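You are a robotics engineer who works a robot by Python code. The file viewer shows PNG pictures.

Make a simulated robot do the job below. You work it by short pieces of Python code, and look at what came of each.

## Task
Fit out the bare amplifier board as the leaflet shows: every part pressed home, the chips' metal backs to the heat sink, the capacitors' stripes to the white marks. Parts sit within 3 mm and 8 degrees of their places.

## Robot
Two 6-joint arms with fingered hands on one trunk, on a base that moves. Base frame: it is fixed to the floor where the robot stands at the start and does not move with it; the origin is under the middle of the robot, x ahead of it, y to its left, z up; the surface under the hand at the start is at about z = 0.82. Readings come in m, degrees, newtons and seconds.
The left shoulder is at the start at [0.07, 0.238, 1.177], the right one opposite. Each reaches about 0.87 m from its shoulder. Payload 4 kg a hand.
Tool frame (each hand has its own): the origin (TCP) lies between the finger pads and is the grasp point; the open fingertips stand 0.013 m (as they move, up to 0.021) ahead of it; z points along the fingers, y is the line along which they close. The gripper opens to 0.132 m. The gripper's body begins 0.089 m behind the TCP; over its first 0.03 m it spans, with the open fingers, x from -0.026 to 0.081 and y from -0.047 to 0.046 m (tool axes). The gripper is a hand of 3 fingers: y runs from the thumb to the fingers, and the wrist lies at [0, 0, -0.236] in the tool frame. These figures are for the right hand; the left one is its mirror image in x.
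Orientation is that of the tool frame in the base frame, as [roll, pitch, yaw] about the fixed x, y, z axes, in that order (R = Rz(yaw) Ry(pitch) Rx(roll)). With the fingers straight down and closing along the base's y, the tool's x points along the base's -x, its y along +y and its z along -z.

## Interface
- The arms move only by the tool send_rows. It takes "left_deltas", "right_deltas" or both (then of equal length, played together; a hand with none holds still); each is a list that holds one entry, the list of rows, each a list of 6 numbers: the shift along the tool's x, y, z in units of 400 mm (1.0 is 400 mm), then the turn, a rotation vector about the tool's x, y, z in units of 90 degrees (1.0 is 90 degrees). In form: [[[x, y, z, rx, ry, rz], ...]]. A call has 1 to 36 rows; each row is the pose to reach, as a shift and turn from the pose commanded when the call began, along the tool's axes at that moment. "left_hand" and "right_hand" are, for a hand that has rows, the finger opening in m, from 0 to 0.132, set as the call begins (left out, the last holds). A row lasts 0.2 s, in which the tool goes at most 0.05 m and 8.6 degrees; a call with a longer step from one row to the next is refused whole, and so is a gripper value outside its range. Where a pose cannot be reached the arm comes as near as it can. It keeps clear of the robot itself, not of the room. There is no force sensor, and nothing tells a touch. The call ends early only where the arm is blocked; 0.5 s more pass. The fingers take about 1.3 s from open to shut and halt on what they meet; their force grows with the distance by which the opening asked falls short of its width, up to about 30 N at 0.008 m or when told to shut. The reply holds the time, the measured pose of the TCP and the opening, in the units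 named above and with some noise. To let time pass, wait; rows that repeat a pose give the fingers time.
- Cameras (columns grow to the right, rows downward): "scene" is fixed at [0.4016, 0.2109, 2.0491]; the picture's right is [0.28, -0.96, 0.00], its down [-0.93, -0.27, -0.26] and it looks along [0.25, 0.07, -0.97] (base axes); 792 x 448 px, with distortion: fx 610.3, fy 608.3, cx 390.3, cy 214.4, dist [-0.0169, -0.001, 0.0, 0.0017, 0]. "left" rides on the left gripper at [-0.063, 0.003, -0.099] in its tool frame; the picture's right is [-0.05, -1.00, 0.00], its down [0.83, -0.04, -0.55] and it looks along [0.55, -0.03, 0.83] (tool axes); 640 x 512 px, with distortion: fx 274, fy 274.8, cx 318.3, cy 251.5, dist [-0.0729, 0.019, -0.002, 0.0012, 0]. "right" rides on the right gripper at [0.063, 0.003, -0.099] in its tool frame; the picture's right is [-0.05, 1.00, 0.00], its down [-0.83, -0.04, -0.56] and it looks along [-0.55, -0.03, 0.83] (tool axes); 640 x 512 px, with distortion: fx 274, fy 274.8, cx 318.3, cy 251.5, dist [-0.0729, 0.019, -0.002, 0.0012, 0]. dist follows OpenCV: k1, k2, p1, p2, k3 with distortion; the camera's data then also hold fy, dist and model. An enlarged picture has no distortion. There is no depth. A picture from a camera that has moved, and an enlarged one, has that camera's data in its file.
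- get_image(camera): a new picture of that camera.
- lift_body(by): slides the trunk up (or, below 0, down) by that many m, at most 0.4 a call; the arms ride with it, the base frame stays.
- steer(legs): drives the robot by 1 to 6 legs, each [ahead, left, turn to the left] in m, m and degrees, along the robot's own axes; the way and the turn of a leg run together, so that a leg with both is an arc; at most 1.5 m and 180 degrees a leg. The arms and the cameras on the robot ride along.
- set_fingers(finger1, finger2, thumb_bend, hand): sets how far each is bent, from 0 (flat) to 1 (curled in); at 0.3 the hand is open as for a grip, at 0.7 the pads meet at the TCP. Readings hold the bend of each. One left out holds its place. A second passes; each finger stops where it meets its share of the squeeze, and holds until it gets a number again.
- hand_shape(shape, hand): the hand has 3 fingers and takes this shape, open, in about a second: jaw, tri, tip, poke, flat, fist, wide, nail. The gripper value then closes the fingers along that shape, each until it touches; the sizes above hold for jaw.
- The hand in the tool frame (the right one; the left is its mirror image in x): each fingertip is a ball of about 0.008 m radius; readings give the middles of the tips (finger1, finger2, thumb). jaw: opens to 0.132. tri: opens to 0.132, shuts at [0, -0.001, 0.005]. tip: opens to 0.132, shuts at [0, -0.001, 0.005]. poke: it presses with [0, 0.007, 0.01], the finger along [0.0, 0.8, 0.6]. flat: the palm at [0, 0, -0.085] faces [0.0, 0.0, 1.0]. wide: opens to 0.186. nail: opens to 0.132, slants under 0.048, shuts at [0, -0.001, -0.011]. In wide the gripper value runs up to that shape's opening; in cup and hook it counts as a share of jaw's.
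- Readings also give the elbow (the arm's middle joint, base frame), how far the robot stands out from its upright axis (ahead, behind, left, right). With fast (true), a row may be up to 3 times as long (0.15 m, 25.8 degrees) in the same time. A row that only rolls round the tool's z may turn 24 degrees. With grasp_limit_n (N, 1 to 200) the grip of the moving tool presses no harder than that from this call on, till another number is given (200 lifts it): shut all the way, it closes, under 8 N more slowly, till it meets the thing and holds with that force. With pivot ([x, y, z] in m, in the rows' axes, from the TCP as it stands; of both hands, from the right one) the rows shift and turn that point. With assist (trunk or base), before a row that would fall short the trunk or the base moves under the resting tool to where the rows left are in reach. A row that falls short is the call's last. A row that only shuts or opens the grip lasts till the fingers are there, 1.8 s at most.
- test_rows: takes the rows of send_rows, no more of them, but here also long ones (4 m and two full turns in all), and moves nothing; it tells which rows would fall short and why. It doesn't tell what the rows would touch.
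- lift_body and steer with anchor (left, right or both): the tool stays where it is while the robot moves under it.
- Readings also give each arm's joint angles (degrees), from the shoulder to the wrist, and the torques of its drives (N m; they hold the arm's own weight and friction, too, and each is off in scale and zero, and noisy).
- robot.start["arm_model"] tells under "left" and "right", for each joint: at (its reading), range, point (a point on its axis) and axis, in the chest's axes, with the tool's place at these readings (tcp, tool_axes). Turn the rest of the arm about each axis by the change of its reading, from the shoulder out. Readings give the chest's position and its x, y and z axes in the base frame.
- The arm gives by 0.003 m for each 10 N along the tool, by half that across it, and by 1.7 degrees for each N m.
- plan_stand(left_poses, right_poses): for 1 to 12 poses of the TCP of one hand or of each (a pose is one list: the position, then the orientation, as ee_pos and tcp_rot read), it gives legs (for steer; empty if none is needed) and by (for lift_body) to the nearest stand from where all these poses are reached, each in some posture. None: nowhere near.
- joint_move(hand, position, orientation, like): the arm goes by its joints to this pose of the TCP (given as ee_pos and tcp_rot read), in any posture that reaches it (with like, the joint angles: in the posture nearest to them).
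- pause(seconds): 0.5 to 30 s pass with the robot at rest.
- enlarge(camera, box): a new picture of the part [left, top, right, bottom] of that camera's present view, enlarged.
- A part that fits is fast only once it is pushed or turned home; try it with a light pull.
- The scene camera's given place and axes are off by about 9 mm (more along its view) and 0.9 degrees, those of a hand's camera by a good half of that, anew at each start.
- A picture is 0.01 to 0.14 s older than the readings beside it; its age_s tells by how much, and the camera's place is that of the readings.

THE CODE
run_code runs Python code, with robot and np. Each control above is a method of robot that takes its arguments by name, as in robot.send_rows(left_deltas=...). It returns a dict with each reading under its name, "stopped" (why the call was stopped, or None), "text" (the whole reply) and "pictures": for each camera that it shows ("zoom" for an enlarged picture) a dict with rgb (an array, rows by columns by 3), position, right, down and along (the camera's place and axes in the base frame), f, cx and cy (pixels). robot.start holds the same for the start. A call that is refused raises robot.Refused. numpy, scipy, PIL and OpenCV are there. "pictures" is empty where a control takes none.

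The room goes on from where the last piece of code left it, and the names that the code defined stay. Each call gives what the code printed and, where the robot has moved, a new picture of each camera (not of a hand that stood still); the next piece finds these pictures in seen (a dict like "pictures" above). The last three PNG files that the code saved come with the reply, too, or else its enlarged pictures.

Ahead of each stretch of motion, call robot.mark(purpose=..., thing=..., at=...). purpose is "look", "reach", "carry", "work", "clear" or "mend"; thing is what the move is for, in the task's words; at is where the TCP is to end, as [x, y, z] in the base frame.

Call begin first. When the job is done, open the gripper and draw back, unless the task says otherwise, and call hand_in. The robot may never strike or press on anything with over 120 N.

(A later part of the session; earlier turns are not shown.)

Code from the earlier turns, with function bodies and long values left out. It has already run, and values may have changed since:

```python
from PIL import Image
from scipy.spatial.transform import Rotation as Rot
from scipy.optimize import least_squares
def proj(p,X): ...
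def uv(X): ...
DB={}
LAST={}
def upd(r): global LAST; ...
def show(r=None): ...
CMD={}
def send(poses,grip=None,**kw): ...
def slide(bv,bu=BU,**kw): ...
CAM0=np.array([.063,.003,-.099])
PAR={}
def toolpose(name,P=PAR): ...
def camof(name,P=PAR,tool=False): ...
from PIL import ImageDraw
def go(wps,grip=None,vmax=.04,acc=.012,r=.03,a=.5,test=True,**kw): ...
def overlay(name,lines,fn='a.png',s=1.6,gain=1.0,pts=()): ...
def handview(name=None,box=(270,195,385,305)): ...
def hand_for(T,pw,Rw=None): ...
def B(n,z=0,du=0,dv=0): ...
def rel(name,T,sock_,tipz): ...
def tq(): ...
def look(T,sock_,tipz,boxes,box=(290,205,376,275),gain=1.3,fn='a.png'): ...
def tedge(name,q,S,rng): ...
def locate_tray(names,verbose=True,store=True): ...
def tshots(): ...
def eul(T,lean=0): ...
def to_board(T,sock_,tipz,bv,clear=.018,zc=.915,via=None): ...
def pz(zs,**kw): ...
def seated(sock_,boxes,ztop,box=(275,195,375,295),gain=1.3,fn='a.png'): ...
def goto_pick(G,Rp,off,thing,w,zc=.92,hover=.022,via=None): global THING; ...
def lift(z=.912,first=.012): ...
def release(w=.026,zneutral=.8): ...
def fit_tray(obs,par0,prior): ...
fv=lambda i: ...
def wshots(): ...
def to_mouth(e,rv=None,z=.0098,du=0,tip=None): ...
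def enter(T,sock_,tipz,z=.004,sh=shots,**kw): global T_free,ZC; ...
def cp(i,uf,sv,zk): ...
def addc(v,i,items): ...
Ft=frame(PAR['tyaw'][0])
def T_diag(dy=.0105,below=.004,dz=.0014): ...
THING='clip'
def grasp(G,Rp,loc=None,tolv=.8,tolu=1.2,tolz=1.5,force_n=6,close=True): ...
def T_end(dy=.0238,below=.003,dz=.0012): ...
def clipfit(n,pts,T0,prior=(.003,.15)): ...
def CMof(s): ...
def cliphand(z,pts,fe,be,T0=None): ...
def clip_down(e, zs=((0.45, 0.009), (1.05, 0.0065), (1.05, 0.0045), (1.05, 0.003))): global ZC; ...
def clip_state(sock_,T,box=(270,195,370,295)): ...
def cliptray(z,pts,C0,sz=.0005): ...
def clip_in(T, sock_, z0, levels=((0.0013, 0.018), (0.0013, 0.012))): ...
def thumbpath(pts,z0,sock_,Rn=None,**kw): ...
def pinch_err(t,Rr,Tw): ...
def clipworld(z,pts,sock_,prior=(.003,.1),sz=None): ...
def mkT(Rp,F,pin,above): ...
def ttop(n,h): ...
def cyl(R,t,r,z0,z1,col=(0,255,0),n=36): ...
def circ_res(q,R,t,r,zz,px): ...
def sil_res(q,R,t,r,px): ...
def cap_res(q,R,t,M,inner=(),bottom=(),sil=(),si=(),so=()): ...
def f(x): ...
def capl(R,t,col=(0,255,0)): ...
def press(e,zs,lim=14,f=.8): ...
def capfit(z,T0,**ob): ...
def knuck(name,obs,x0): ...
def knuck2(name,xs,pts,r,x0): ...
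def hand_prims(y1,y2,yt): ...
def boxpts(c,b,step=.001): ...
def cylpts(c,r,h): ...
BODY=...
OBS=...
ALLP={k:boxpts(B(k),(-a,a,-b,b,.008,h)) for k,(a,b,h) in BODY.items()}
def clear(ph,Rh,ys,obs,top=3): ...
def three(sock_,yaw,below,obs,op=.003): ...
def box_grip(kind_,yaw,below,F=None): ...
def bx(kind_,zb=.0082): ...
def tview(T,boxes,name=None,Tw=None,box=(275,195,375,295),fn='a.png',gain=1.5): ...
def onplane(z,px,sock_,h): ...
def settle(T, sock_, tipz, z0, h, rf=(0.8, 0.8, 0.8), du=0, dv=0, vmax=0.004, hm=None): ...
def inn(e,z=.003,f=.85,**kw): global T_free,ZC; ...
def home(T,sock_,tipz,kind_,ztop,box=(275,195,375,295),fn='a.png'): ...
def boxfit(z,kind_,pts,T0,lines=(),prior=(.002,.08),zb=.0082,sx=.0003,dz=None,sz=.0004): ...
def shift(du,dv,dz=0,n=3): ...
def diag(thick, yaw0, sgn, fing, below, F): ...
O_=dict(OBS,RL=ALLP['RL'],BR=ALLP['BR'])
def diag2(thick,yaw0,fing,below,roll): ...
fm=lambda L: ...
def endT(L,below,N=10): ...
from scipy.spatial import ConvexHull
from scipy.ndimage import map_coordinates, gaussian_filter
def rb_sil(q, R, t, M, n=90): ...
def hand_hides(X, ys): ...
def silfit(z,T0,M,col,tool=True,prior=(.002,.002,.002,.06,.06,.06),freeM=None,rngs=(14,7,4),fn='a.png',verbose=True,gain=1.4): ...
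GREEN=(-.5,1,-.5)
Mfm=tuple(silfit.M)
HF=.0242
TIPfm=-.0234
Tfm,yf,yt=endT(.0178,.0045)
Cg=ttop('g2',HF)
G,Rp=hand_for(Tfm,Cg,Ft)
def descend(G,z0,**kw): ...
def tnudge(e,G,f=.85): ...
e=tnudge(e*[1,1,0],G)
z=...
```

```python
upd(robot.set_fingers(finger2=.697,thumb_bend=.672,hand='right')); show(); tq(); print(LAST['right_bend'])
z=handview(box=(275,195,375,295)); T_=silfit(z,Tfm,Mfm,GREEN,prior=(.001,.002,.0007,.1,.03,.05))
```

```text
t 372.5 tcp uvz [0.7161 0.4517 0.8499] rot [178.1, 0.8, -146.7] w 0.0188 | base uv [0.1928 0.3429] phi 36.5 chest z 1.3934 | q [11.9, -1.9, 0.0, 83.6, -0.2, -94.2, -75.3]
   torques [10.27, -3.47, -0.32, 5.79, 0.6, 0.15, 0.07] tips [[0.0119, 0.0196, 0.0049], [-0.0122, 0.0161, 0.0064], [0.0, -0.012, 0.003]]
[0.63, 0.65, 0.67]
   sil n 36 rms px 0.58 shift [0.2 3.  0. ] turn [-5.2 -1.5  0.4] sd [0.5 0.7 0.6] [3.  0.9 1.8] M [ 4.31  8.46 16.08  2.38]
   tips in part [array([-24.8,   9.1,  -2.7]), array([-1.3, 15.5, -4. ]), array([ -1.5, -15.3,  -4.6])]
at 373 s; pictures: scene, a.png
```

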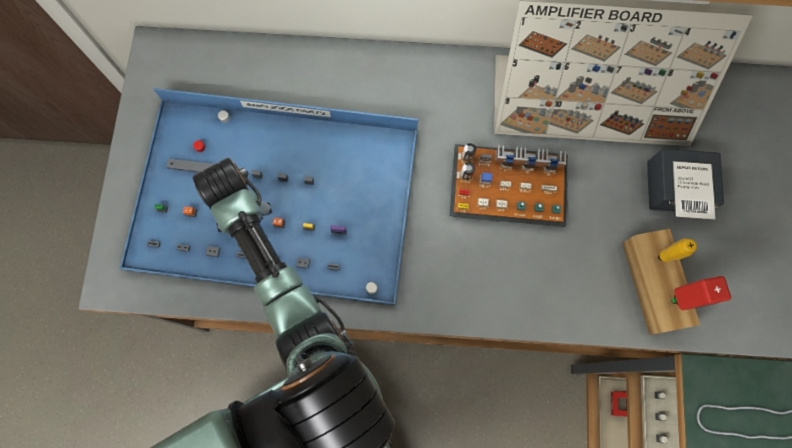

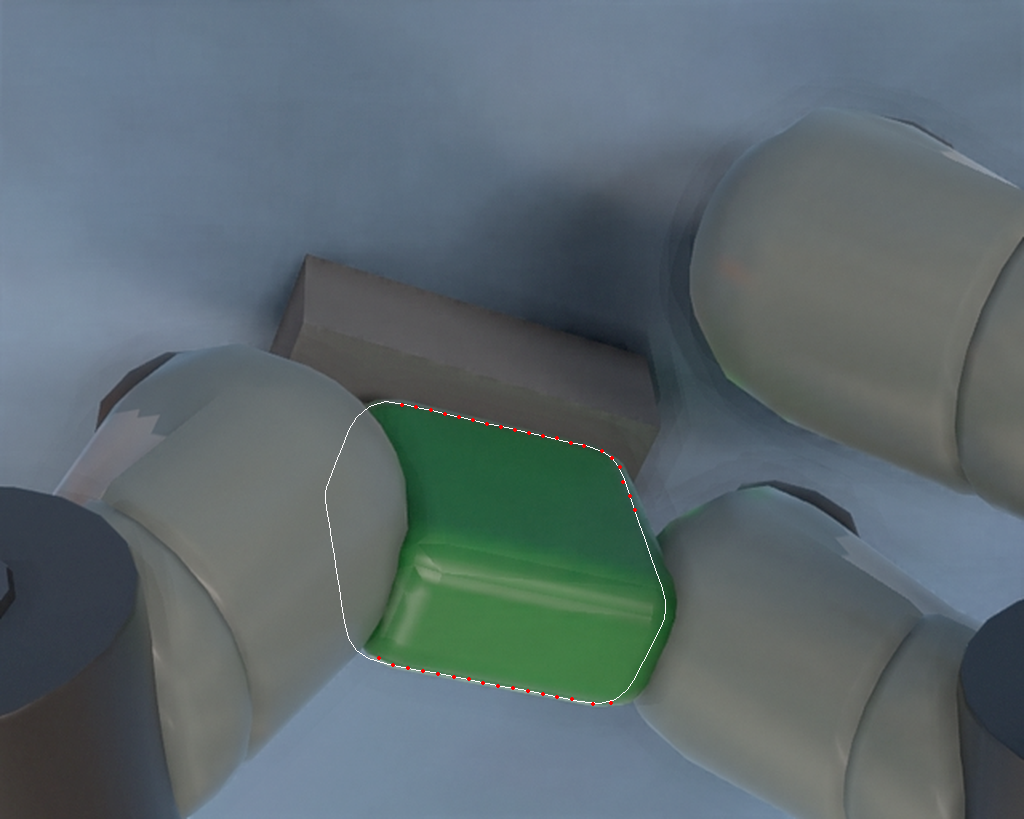

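```python
robot.mark(purpose='mend',thing=THING,at=list(CMD['p']))
send([(CMD['p'],CMD['R'])],grip=.025,grasp_limit_n=13); tq()
t,Rr=locate_tray(tshots()); print('off',(Ft.T@(t-G)*1000).round(1))
z=tview(Tfm,bx('film'),Tw=(Ft,Cg),fn='b.png'); T_=silfit(z,Tfm,Mfm,GREEN,prior=(.001,.002,.0007,.1,.03,.05))
```

```text
t 373.9 tcp uvz [0.717  0.4523 0.8505] rot [178.0, 0.8, -146.6] w 0.0245 | base uv [0.1927 0.3429] phi 36.5 chest z 1.3934 | q [11.9, -1.8, 0.0, 83.5, 0.0, -94.1, -75.4]
   err uvz mm [-0.9 -0.6  0.6] rot [-0.08  0.06  0.17]
   torques [8.94, -0.87, -0.4, 5.83, 0.06, -0.16, 0.04] tips [[0.0112, 0.0211, 0.0048], [-0.0123, 0.0209, 0.004], [-0.0003, -0.0177, 0.0034]]
   tray: n 76 rms mm 0.15 d [-0.9  1.2 -1.4] [ 0.03  0.1  -0.12] sd [0.09 0.08 0.16] tcp [716.2 453.5 849.1]
off [-0.8  0.5  0. ]
   sil n 59 rms px 0.77 shift [-0.  -0.5  1.3] turn [ 0.7 -0.9  2.3] sd [0.6 0.3 0.7] [0.9 1.  0.8] M [ 4.31  8.46 16.08  2.38]
   tips in part [array([-24. ,  14.6,  -5. ]), array([-2. , 22.9, -4.3]), array([  0.8, -17.4,  -4.9])]
at 374 s; pictures: scene, right, b.png, a.png
```

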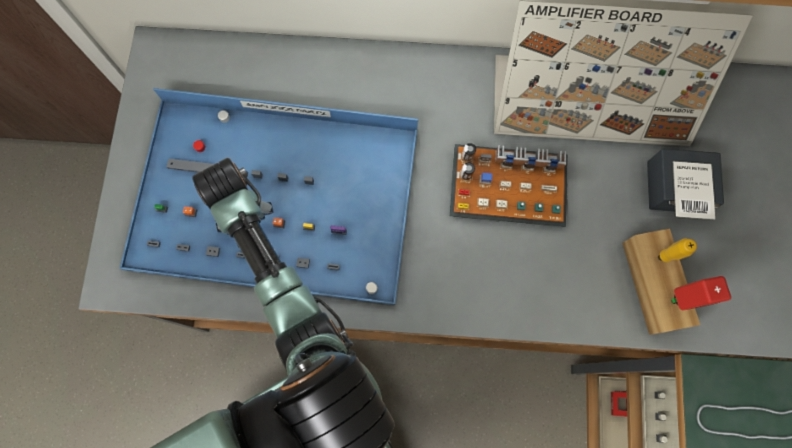

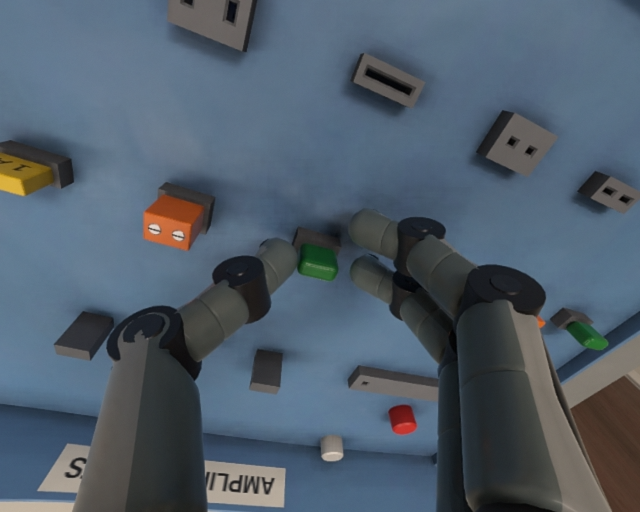

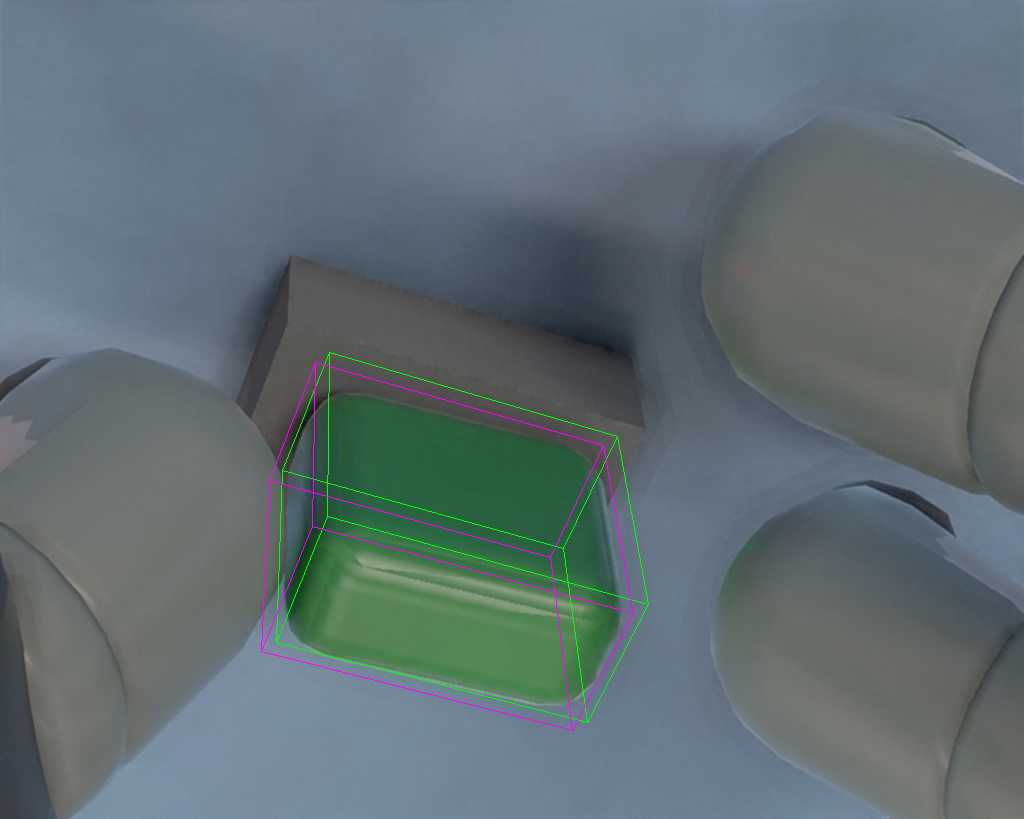

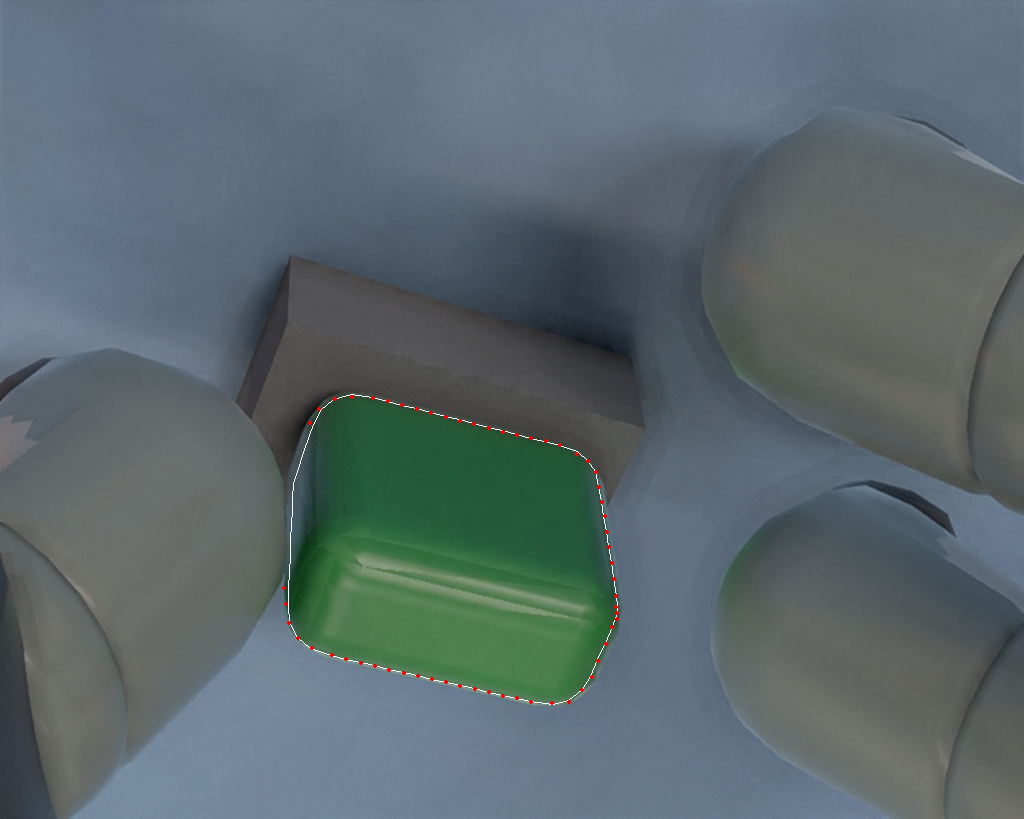

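```python
import inspect
print(Tfm,Cg,Mfm,HF,TIPfm, G)
z=handview(); Tq=silfit(z,(lambda t,R:(R.T@Tfm[0]*0+Tfm[0],Tfm[1]))(*toolpose(z)),Mfm,GREEN)
print(Tq, Tfm)
```

```text
(array([[-0.9171, -0.3984, -0.0156],
       [-0.3987,  0.9164,  0.0358],
       [ 0.    ,  0.039 , -0.9992]]), array([-0.0061, -0.0006,  0.0003])) [0.6198 0.5875 0.8488] (np.float64(0.004305774657917401), np.float64(0.008463468604094698), np.float64(0.016081493290944084), np.float64(0.0023801455709483747)) 0.0242 -0.0234 [0.6143 0.5847 0.849 ]
   sil n 54 rms px 0.83 shift [ 0.  -0.5  1.2] turn [ 0.6 -0.9  2.3] sd [0.7 0.4 0.8] [1.  1.2 1. ] M [ 4.31  8.46 16.08  2.38]
   tips in part [array([-24. ,  14.6,  -4.9]), array([-2. , 22.9, -4.2]), array([  0.7, -17.4,  -4.8])]
(array([[-0.9325, -0.3612,  0.0038],
       [-0.3609,  0.932 ,  0.0323],
       [-0.0152,  0.0287, -0.9995]]), array([-0.0059, -0.001 , -0.0009])) (array([[-0.9171, -0.3984, -0.0156],
       [-0.3987,  0.9164,  0.0358],
       [ 0.    ,  0.039 , -0.9992]]), array([-0.0061, -0.0006,  0.0003]))
at 374 s; pictures: a.png
```

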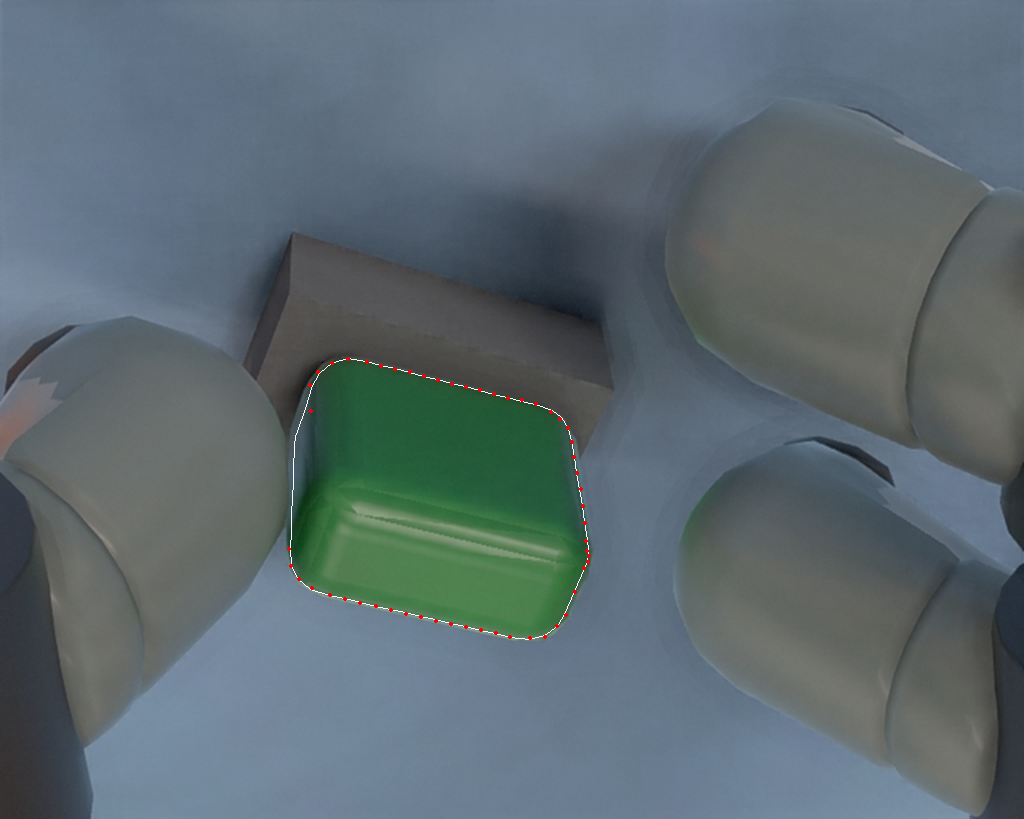

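```python
robot.mark(purpose='reach',thing=THING,at=list(G))
r=upd(robot.set_fingers(finger2=.69,thumb_bend=.668,hand='right')); print(r['right_bend'],r['right_fingertips'],r['right_gripper_width']); tq()
z=handview(); Tq=silfit(z,Tq,Mfm,GREEN); print(Tq)
t,R=toolpose(z); print('part rot in tray',np.degrees(Rot.from_matrix(Ft.T@R@Tq[0]).as_rotvec()).round(1))
```

```text
[0.62, 0.68, 0.65] [[0.0112, 0.0211, 0.0048], [-0.0119, 0.0114, 0.006], [0.0, -0.0172, 0.0042]] 0.0244
   torques [9.31, -0.97, -0.39, 5.65, -0.24, -0.19, 0.03] tips [[0.0112, 0.0211, 0.0048], [-0.0119, 0.0114, 0.006], [0.0, -0.0172, 0.0042]]
   sil n 37 rms px 0.45 shift [ 0.6 -1.6  0.4] turn [ 0.5  0.3 -2.9] sd [1.  0.5 1.2] [1.8 1.6 1.3] M [ 4.31  8.46 16.08  2.38]
   tips in part [array([-25.4,  14.9,  -5.5]), array([-0.4, 15.5, -7. ]), array([  0.5, -15.5,  -5.8])]
(array([[-0.9129, -0.4083,  0.0027],
       [-0.4081,  0.9126,  0.0233],
       [-0.012 ,  0.0202, -0.9997]]), array([-0.0059, -0.0027, -0.0013]))
part rot in tray [ 1.  -0.6 -0.6]
at 375 s; pictures: scene, a.png
```

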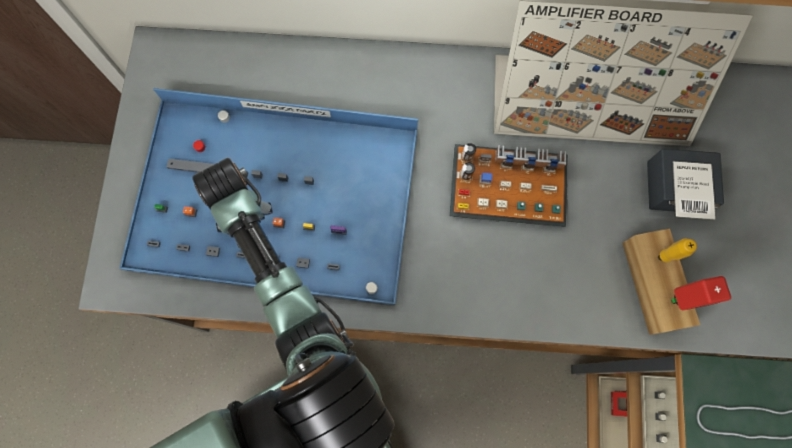

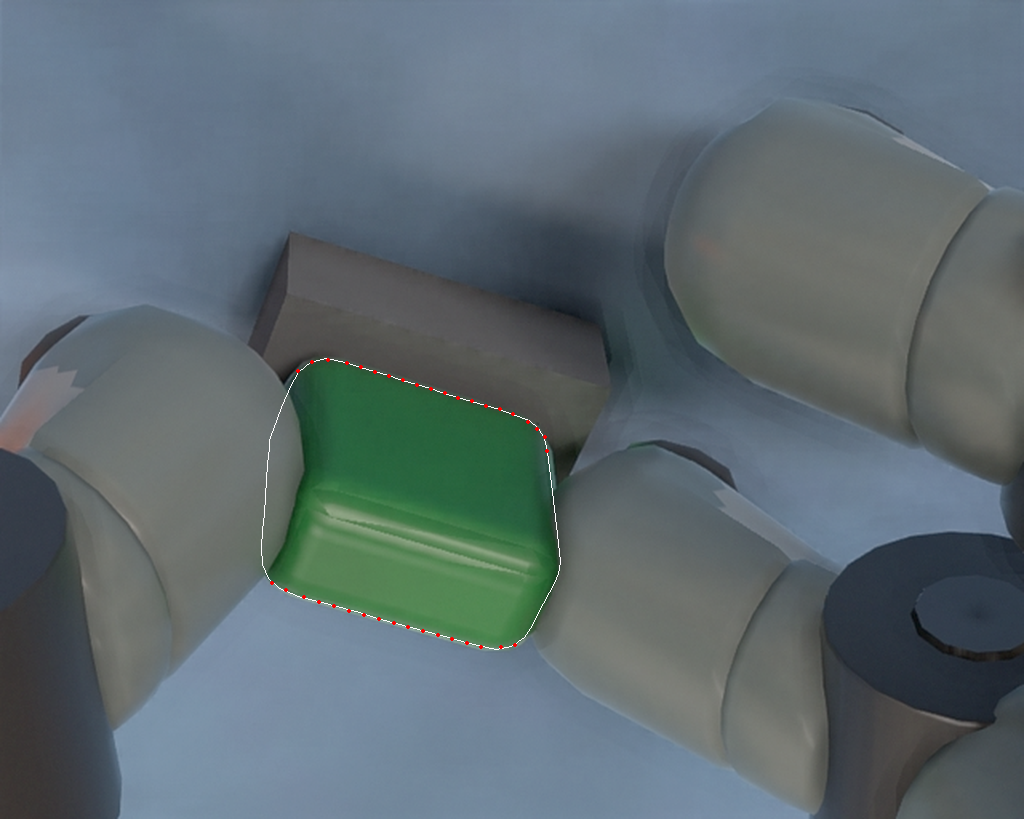

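```python
lift(.925)
z=handview(); Tq=silfit(z,Tq,Mfm,GREEN); print(Tq)
t,R=toolpose(z); print('part rot in tray',np.degrees(Rot.from_matrix(Ft.T@R@Tq[0]).as_rotvec()).round(1), LAST['right_bend'])
```

```text
t 377.4 tcp uvz [0.7191 0.4536 0.9245] rot [178.0, 0.8, -146.6] w 0.0241 | base uv [0.1928 0.3429] phi 36.5 chest z 1.3934 | q [13.7, -2.2, 0.0, 94.8, -0.3, -107.2, -75.3]
   err uvz mm [ 1.2  0.7 -0.5] rot [-0.08  0.06  0.17]
   torques [10.18, -1.1, -0.4, 5.53, -0.01, -0.14, 0.06] tips [[0.0112, 0.0211, 0.0048], [-0.0119, 0.0114, 0.006], [0.0, -0.0172, 0.0042]]
   sil n 38 rms px 0.54 shift [-0.1  0.2 -0. ] turn [-0.7 -0.4 -0.6] sd [0.9 0.5 1.1] [1.8 1.4 1.2] M [ 4.31  8.46 16.08  2.38]
   tips in part [array([-25.5,  14.5,  -5.1]), array([-0.5, 15.3, -6.8]), array([  0.6, -15.7,  -6. ])]
(array([[-0.9085, -0.4178,  0.0042],
       [-0.4174,  0.908 ,  0.0366],
       [-0.0191,  0.0315, -0.9993]]), array([-0.0059, -0.0025, -0.0013]))
part rot in tray [ 0.3 -1.  -1.2] [0.62, 0.68, 0.65]
at 377 s; pictures: scene, right, a.png
```

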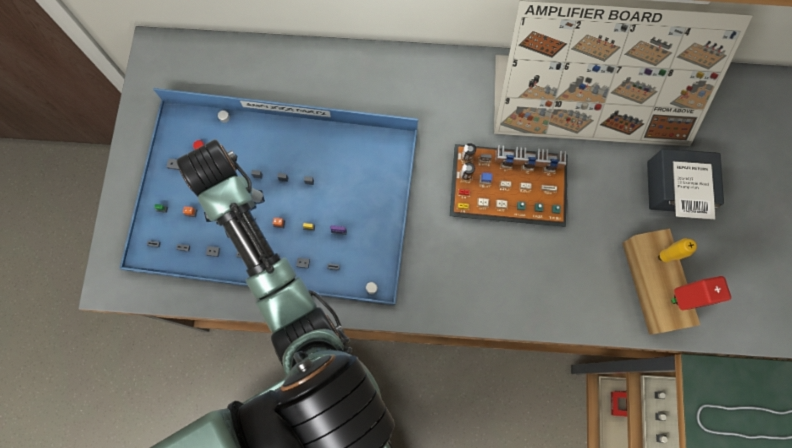

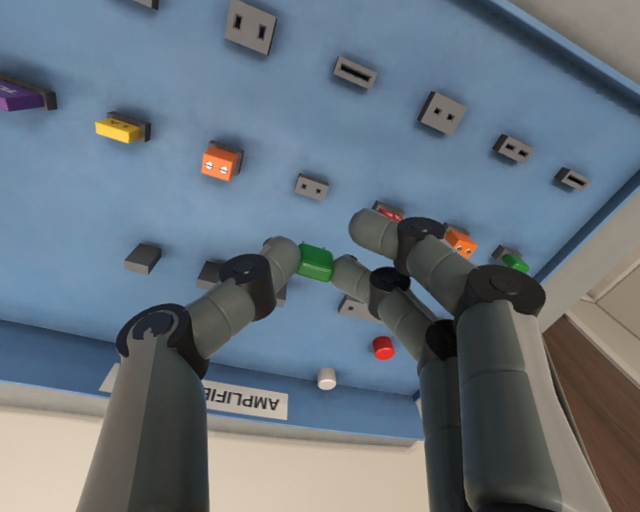

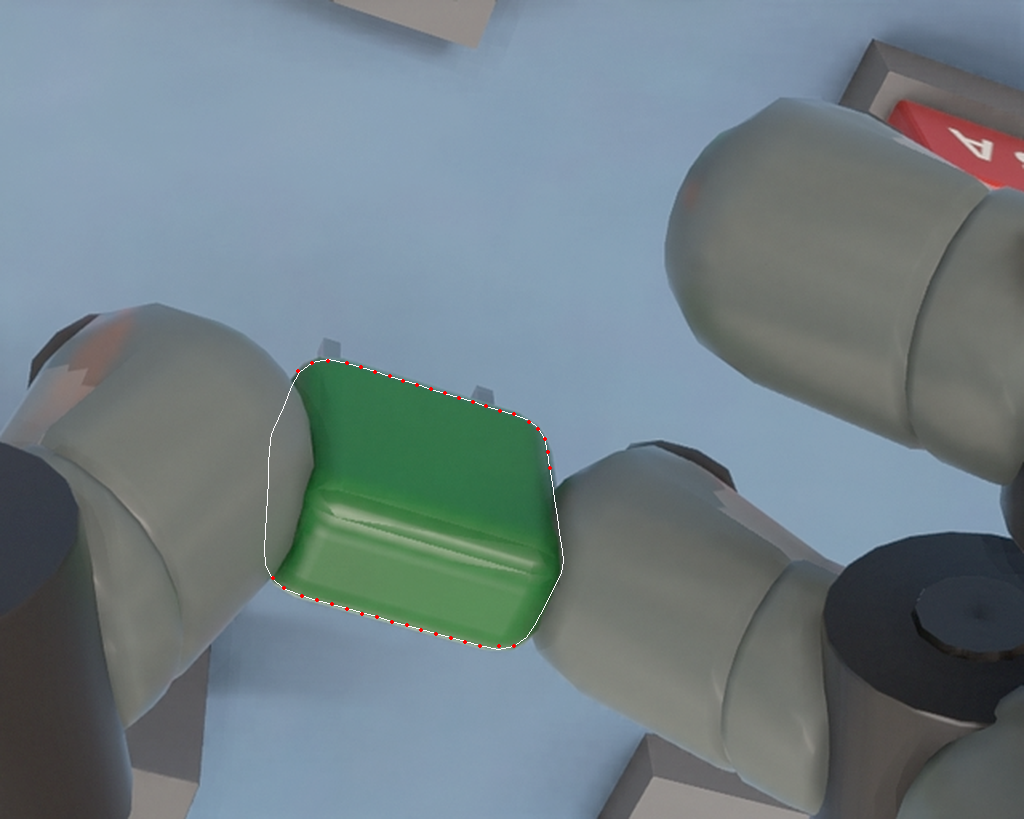

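```python
q=camof(z,tool=True)
def rayof(q,px16):
    px=(np.array(px16)+.5)/1.6-.5
    f=lambda d: proj(q,np.array([q_pos(q)+d]))[0]
    return px
print(q if not isinstance(q,dict) else {k:v for k,v in q.items() if k!='rgb'})
for y in (-.005,.005):
    X=Tq[1]+Tq[0]@[0,y,TIPfm]; print((proj(q,X[None])[0]+.5)*1.6-.5)
```

```text
{'position': array([ 0.0663,  0.0025, -0.0936]), 'right': array([-0.0552,  0.9985, -0.0062]), 'down': array([-0.832 , -0.0495, -0.5526]), 'along': array([-0.552 , -0.0253,  0.8334]), 'f': 1270.1, 'cx': 276.9, 'cy': 262.5, 'age_s': 0.04, 'tcp': array([0.6163, 0.5857, 0.9245]), 'rot': array([ 178. ,    0.8, -146.6]), 'cam': 'right'}
[334.8238 346.8503]
[473.8522 390.1993]
at 377 s; pictures: none, as the robot has not moved
```

```python
T=Tq; Bfm=[(-.0043,.0043,-.00846,.00846,-.0161,0),(-.0005,.0005,.005,.006,TIPfm,-.016),(-.0005,.0005,-.006,-.005,TIPfm,-.016)]
ph,Rh=hand_for(T,B('FM1',.008+.014-TIPfm)); print(uv(ph))
robot.mark(purpose='carry',thing=THING,at=list(ph)); slide(.2)
top=ph.copy(); top[2]=.925
go([(top,Rh),(ph,Rh)],vmax=.04,acc=.007,r=.02,a=0,grasp_limit_n=24); tq(); print(LAST['right_bend'])
e,rv,z=look(T,'FM1',TIPfm,Bfm,box=(275,205,375,295),fn='b.png')
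T2=silfit(z,T,Mfm,GREEN)
```

```text
[ 0.8418 -0.0655  0.881 ]
t 379.4 tcp uvz [0.7221 0.3096 0.9244] rot [178.0, 0.6, -146.6] w 0.0241 | base uv [0.1975 0.1961] phi 36.2 chest z 1.3924 | q [13.7, -2.1, 0.0, 94.7, -0.3, -107.2, -75.3]
t 383.7 tcp uvz [ 0.8427 -0.066   0.8794] rot [177.9, 0.1, -144.3] w 0.0241 | base uv [0.1975 0.1963] phi 36.2 chest z 1.3935 | q [-7.9, 57.1, 0.0, 75.0, 61.9, -74.2, -91.9]
   err uvz mm [ 0.9 -0.5 -1.6] rot [ 0.14 -0.31 -0.37]
   torques [4.34, 12.98, -0.32, 2.61, -0.04, -0.03, 0.07] tips [[0.0112, 0.0211, 0.0048], [-0.0121, 0.0106, 0.0051], [0.0, -0.0172, 0.0042]]
[0.62, 0.68, 0.64]
   located: n 155 rms mm 0.09 d [-0.9 -0.   0.4] [-0.24 -0.07 -0.04] sd [0.06 0.07 0.06] tcp [841.8 -66.  879.8]
   tip rel socket mm [ 0.1 -0.6 20.9] rot [-0.1 -0.4 -0.4]
   view r174_z
   sil n 43 rms px 0.85 shift [0.1 0.2 0.3] turn [-4.5  0.2  0.2] sd [1.1 0.6 1.3] [2.  1.6 1.3] M [ 4.31  8.46 16.08  2.38]
   tips in part [array([-25.6,  14.8,  -4.4]), array([-0. , 14.9, -5. ]), array([  0.5, -15.3,  -7.5])]
at 384 s; pictures: scene, right, left, b.png, a.png
```

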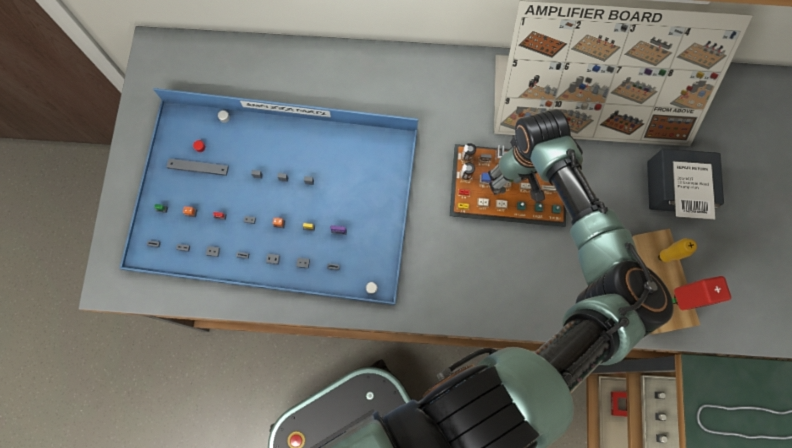

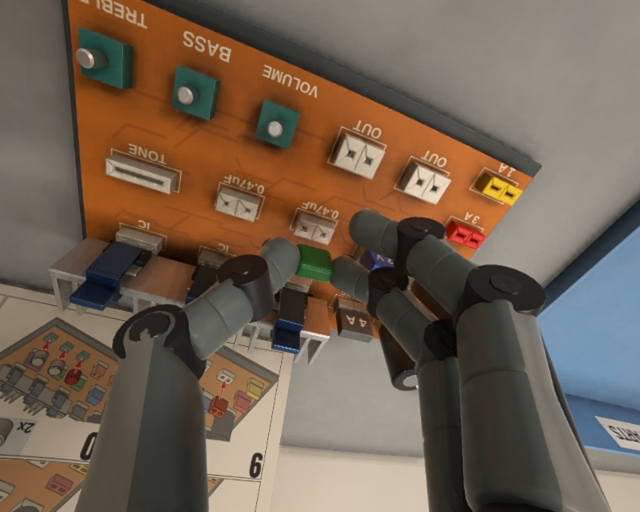

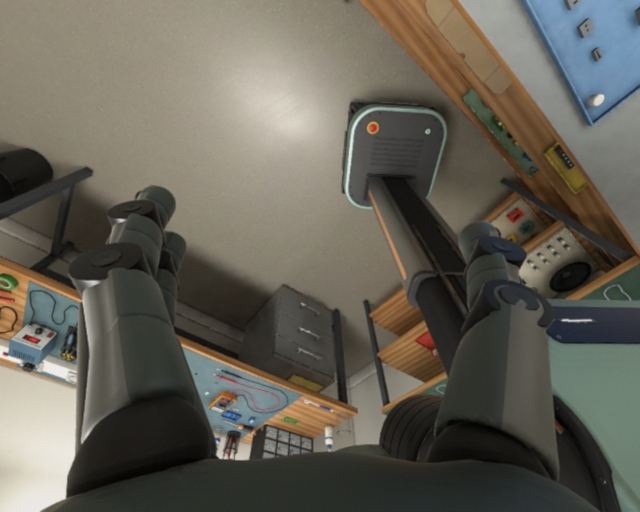

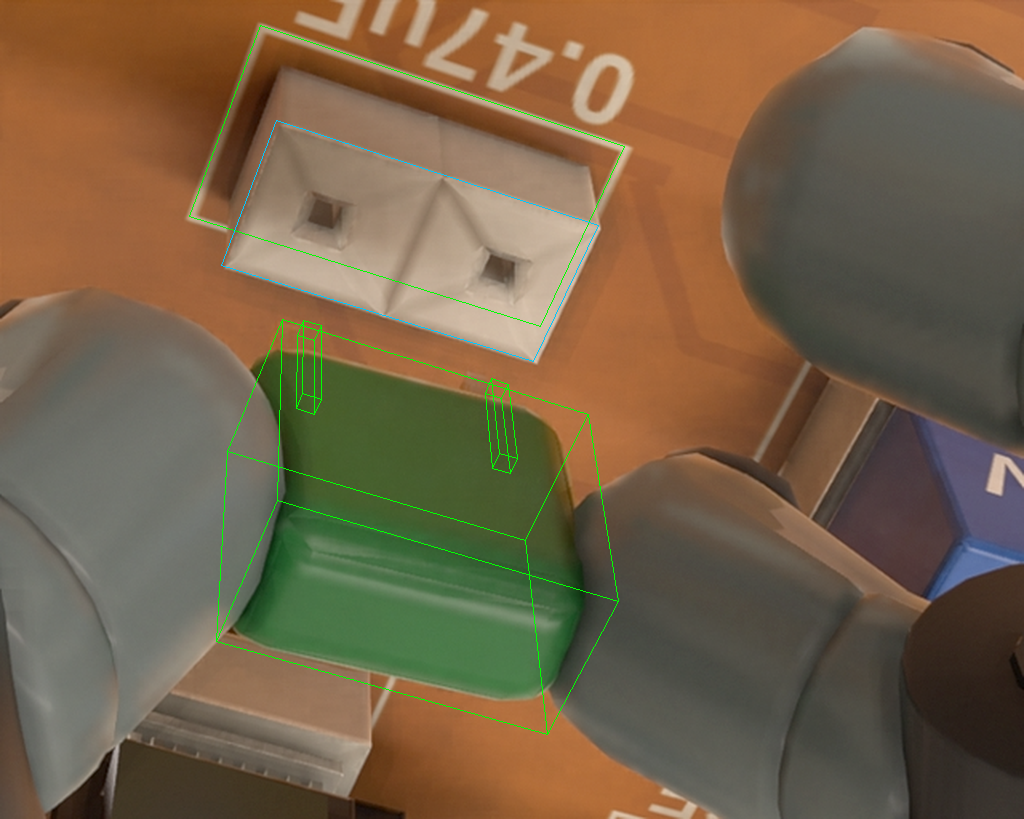

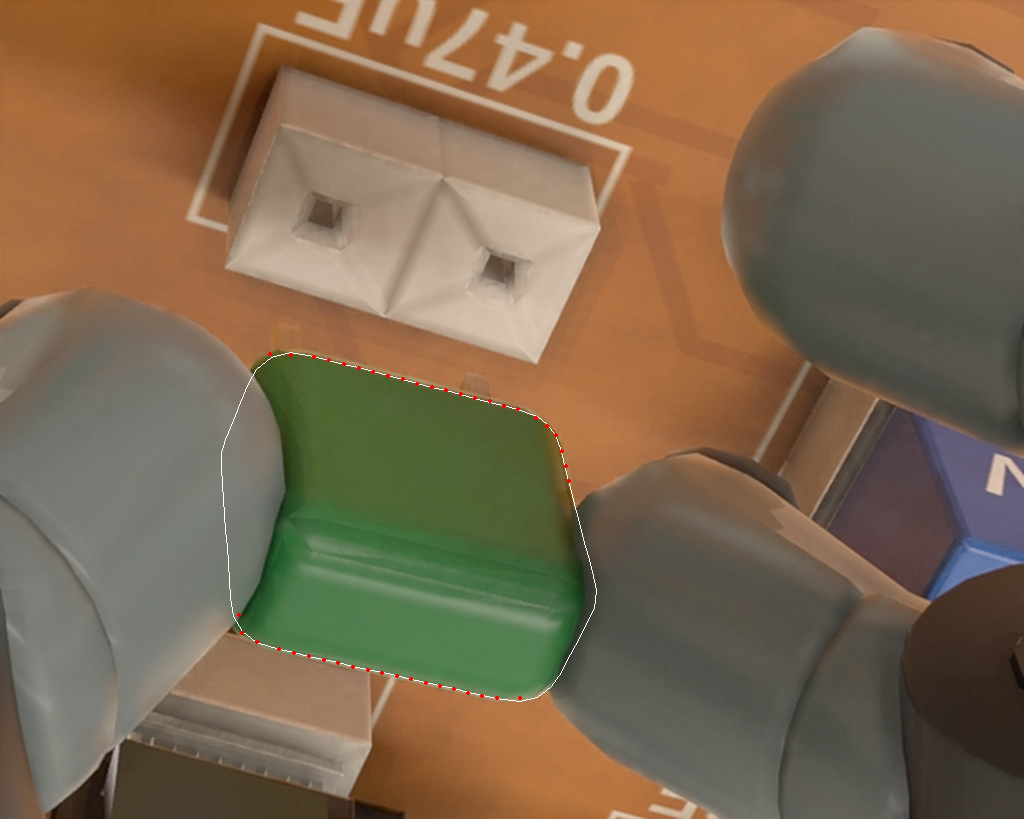

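```python
q=camof(z,tool=True)
for y in (-.0055,.0055):
    X=T2[1]+T2[0]@[0,y,TIPfm]; print((proj(q,X[None])[0]+.5)*1.6-.5)
e,rv=rel(z,T2,'FM1',TIPfm)
for px in [(325,214),(500,272)]: print(onplane(z,px,'FM1',.005))
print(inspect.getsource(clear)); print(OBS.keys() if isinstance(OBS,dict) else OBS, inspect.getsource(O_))
```

```text
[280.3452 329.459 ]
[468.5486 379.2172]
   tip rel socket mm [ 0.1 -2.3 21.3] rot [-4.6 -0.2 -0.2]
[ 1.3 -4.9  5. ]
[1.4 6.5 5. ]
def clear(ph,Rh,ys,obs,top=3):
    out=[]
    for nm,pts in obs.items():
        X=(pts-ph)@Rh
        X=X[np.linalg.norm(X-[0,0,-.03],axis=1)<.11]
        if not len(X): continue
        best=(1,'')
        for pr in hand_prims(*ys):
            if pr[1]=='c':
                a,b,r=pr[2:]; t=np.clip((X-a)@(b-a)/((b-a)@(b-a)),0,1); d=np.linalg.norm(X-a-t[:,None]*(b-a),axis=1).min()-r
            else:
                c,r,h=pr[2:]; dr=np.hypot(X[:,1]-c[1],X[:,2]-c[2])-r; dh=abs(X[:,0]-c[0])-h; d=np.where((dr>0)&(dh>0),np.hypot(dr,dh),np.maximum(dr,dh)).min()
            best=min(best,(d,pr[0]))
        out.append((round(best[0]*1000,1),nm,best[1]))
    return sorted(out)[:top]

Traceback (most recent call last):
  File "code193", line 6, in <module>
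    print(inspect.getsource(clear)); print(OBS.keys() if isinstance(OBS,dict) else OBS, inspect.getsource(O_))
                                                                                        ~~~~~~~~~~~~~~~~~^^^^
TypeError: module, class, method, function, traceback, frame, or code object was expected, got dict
at 384 s; pictures: none, as the robot has not moved
```

```python
src=inspect.getsource(silfit).replace("verbose=True,gain=1.4):","verbose=True,gain=1.4,pts=()):").replace(
"return np.r_[((proj(q,(P2+N*M2[3])@R.T+t)-E)*nk).sum(1)/2.5,x/pri]",
"ex=np.ravel([(proj(q,(R@np.array(a_)+t)[None])[0]-((np.array(b_)+.5)/1.6-.5))/.9 for a_,b_ in pts])\n            return np.r_[((proj(q,(P2+N*M2[3])@R.T+t)-E)*nk).sum(1)/2.5,ex,x/pri]")
SILSRC=src; exec(src)
T3=silfit(z,T2,Mfm,GREEN,pts=[((0,-.0055,TIPfm),(287,326)),((0,.0055,TIPfm),(475,375))])
for y in (-.0055,.0055):
    X=T3[1]+T3[0]@[0,y,TIPfm]; print((proj(q,X[None])[0]+.5)*1.6-.5)
e,rv=rel(z,T3,'FM1',TIPfm)
print(O_.keys(), OBS.keys())
ph,Rh=hand_for(T3,B('FM1',.0245))
ys=[x[1] for x in LAST['right_fingertips']]
print(clear(ph,Rh,ys,{k:v for k,v in ALLP.items() if k in ('RL','BR','CP2','CP1')}) if isinstance(ALLP,dict) else ALLP)
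print(ALLP.keys() if isinstance(ALLP,dict) else '')
```

```text
sil n 42 rms px 0.67 shift [ 1.1  0.2 -1.2] turn [1.2 1.7 0.9] sd [0.5 0.3 0.6] [0.7 0.4 0.6] M [ 4.31  8.46 16.08  2.38]
   tips in part [array([-26.3,  15. ,  -4.2]), array([-0.7, 14.7, -4.2]), array([ -0.6, -15.6,  -5.9])]
[287.1144 326.2133]
[474.7241 375.2646]
   tip rel socket mm [ 0.5 -1.7 20. ] rot [-3.4  1.5  0.7]
dict_keys(['sink', 'CP1', 'CP2', 'C1', 'IC1', 'C2', 'IC2', 'C3', 'IC3', 'RL', 'BR']) dict_keys(['sink', 'CP1', 'CP2', 'C1', 'IC1', 'C2', 'IC2', 'C3', 'IC3'])
[(np.float64(3.1), 'RL', 'f2 tip'), (np.float64(43.8), 'BR', 'f2 tip')]
dict_keys(['RL', 'BR', 'TN', 'FM1', 'FM2', 'F3', 'F1', 'O1', 'O2'])
at 384 s; pictures: a.png
```

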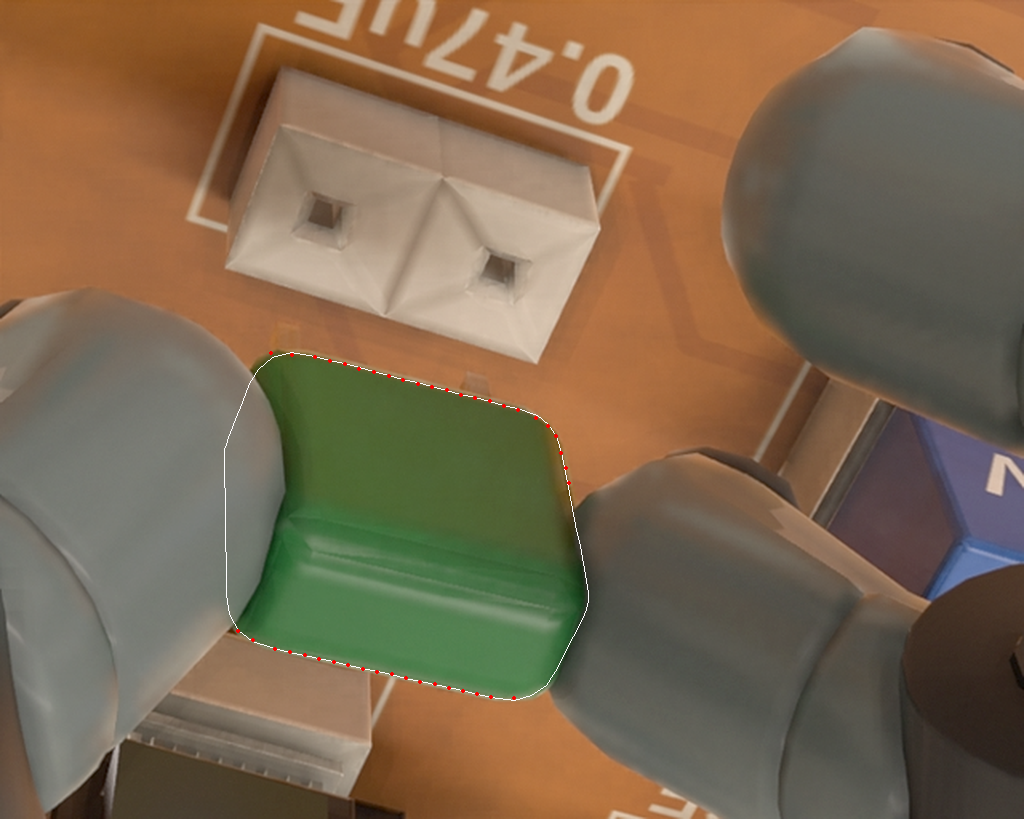

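```python
print(clear(ph,Rh,ys,O_,top=4))
T=T3
settle(T,'FM1',TIPfm,z,.0095,rf=(.9,.6,.6))
e,rv,z=look(T,'FM1',TIPfm,Bfm,box=(275,205,375,295),fn='b.png')
```

```text
[(np.float64(3.1), 'RL', 'f2 tip'), (np.float64(18.9), 'C2', 'th pip'), (np.float64(25.7), 'IC2', 'th dip'), (np.float64(27.6), 'sink', 'th pip')]
t 384.9 tcp uvz [ 0.8394 -0.0646  0.869 ] rot [175.3, 2.0, -144.7] w 0.0241 | base uv [0.1975 0.1963] phi 36.2 chest z 1.3935 | q [-9.6, 57.2, 0.0, 73.7, 65.8, -70.1, -93.8]
   err uvz mm [-1.5  0.3 -1.4] rot [ 0.24 -0.06 -0.33]
   located: n 147 rms mm 0.09 d [ 0.5 -0.   0.8] [-0.07 -0.29 -0.15] sd [0.05 0.06 0.05] tcp [839.9 -64.6 869.8]
   tip rel socket mm [-1.   0.9 10.1] rot [-0.1  0.6  0.2]
   view r175_z
at 385 s; pictures: scene, right, b.png
```

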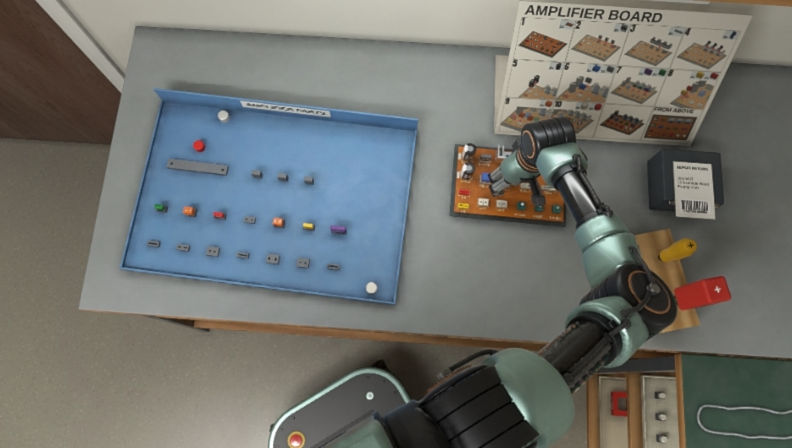

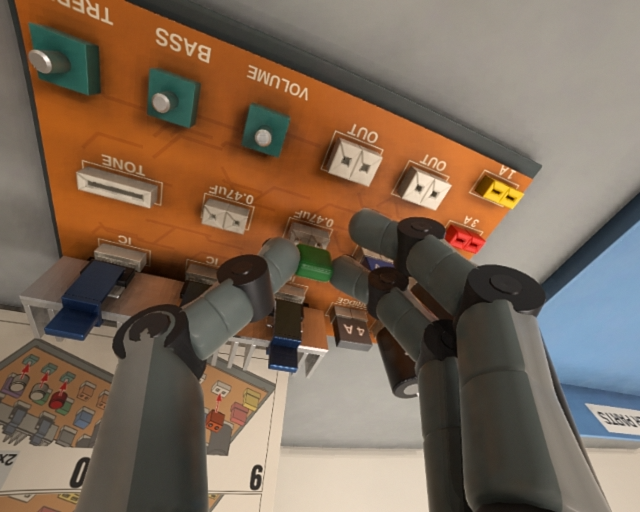

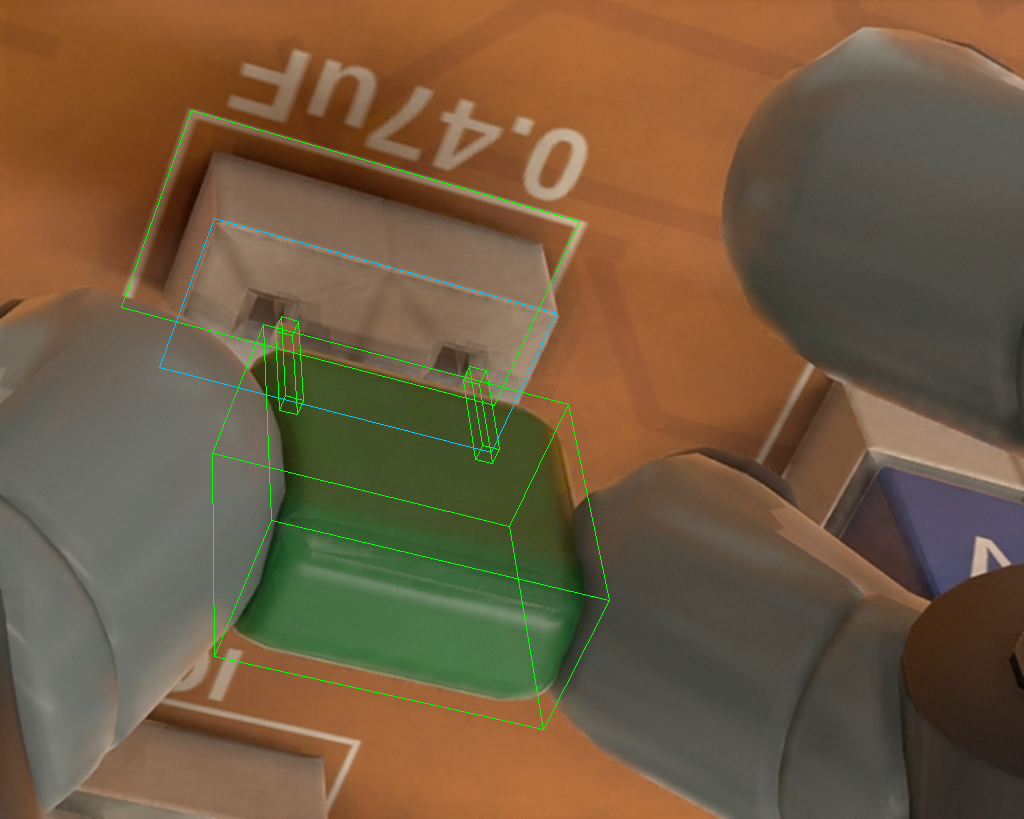

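```python
inn(e,.0035,f=.75); tq()
e,rv,z=look(T,'FM1',TIPfm,Bfm,box=(275,205,375,295),fn='b.png')
Tn=silfit(z,T,Mfm,GREEN,prior=(.001,.001,.001,.06,.06,.06)); rel(z,Tn,'FM1',TIPfm)
```

```text
t 386.8 tcp uvz [ 0.841  -0.0664  0.864 ] rot [175.5, 2.0, -144.8] w 0.0238 | base uv [0.1975 0.1963] phi 36.2 chest z 1.3932 | q [-8.8, 56.2, 0.0, 72.4, 64.7, -70.0, -94.7]
   err uvz mm [-0.7 -0.8  0.2] rot [ 0.06 -0.14 -0.44]
   hand pushes with uvz N [ 0.2  1.5 -3.4]
   torques [4.79, 10.77, -0.35, 2.23, 0.21, 0.06, 0.0] tips [[0.0112, 0.0211, 0.0048], [-0.0118, 0.0099, 0.005], [-0.0001, -0.0166, 0.0047]]
   located: n 140 rms mm 0.09 d [-0.6 -0.4  0.3] [-0.06 -0.32 -0.09] sd [0.04 0.05 0.05] tcp [840.4 -66.8 864.3]
   tip rel socket mm [-0.5 -1.3  4.6] rot [-0.2  0.5  0.2]
   view r176_z
   sil n 39 rms px 0.43 shift [0.2 0.1 0.2] turn [ 4.8 -2.3 -0.4] sd [0.7 0.4 0.8] [2.  1.  1.3] M [ 4.31  8.46 16.08  2.38]
   tips in part [array([-26.7,  14.4,  -4.5]), array([-1.2, 13.5, -5.4]), array([ -1.1, -15.5,  -5.2])]
   tip rel socket mm [0.6 0.7 4.9] rot [ 4.5 -1.8 -0.2]
at 387 s; pictures: scene, right, b.png, a.png
```

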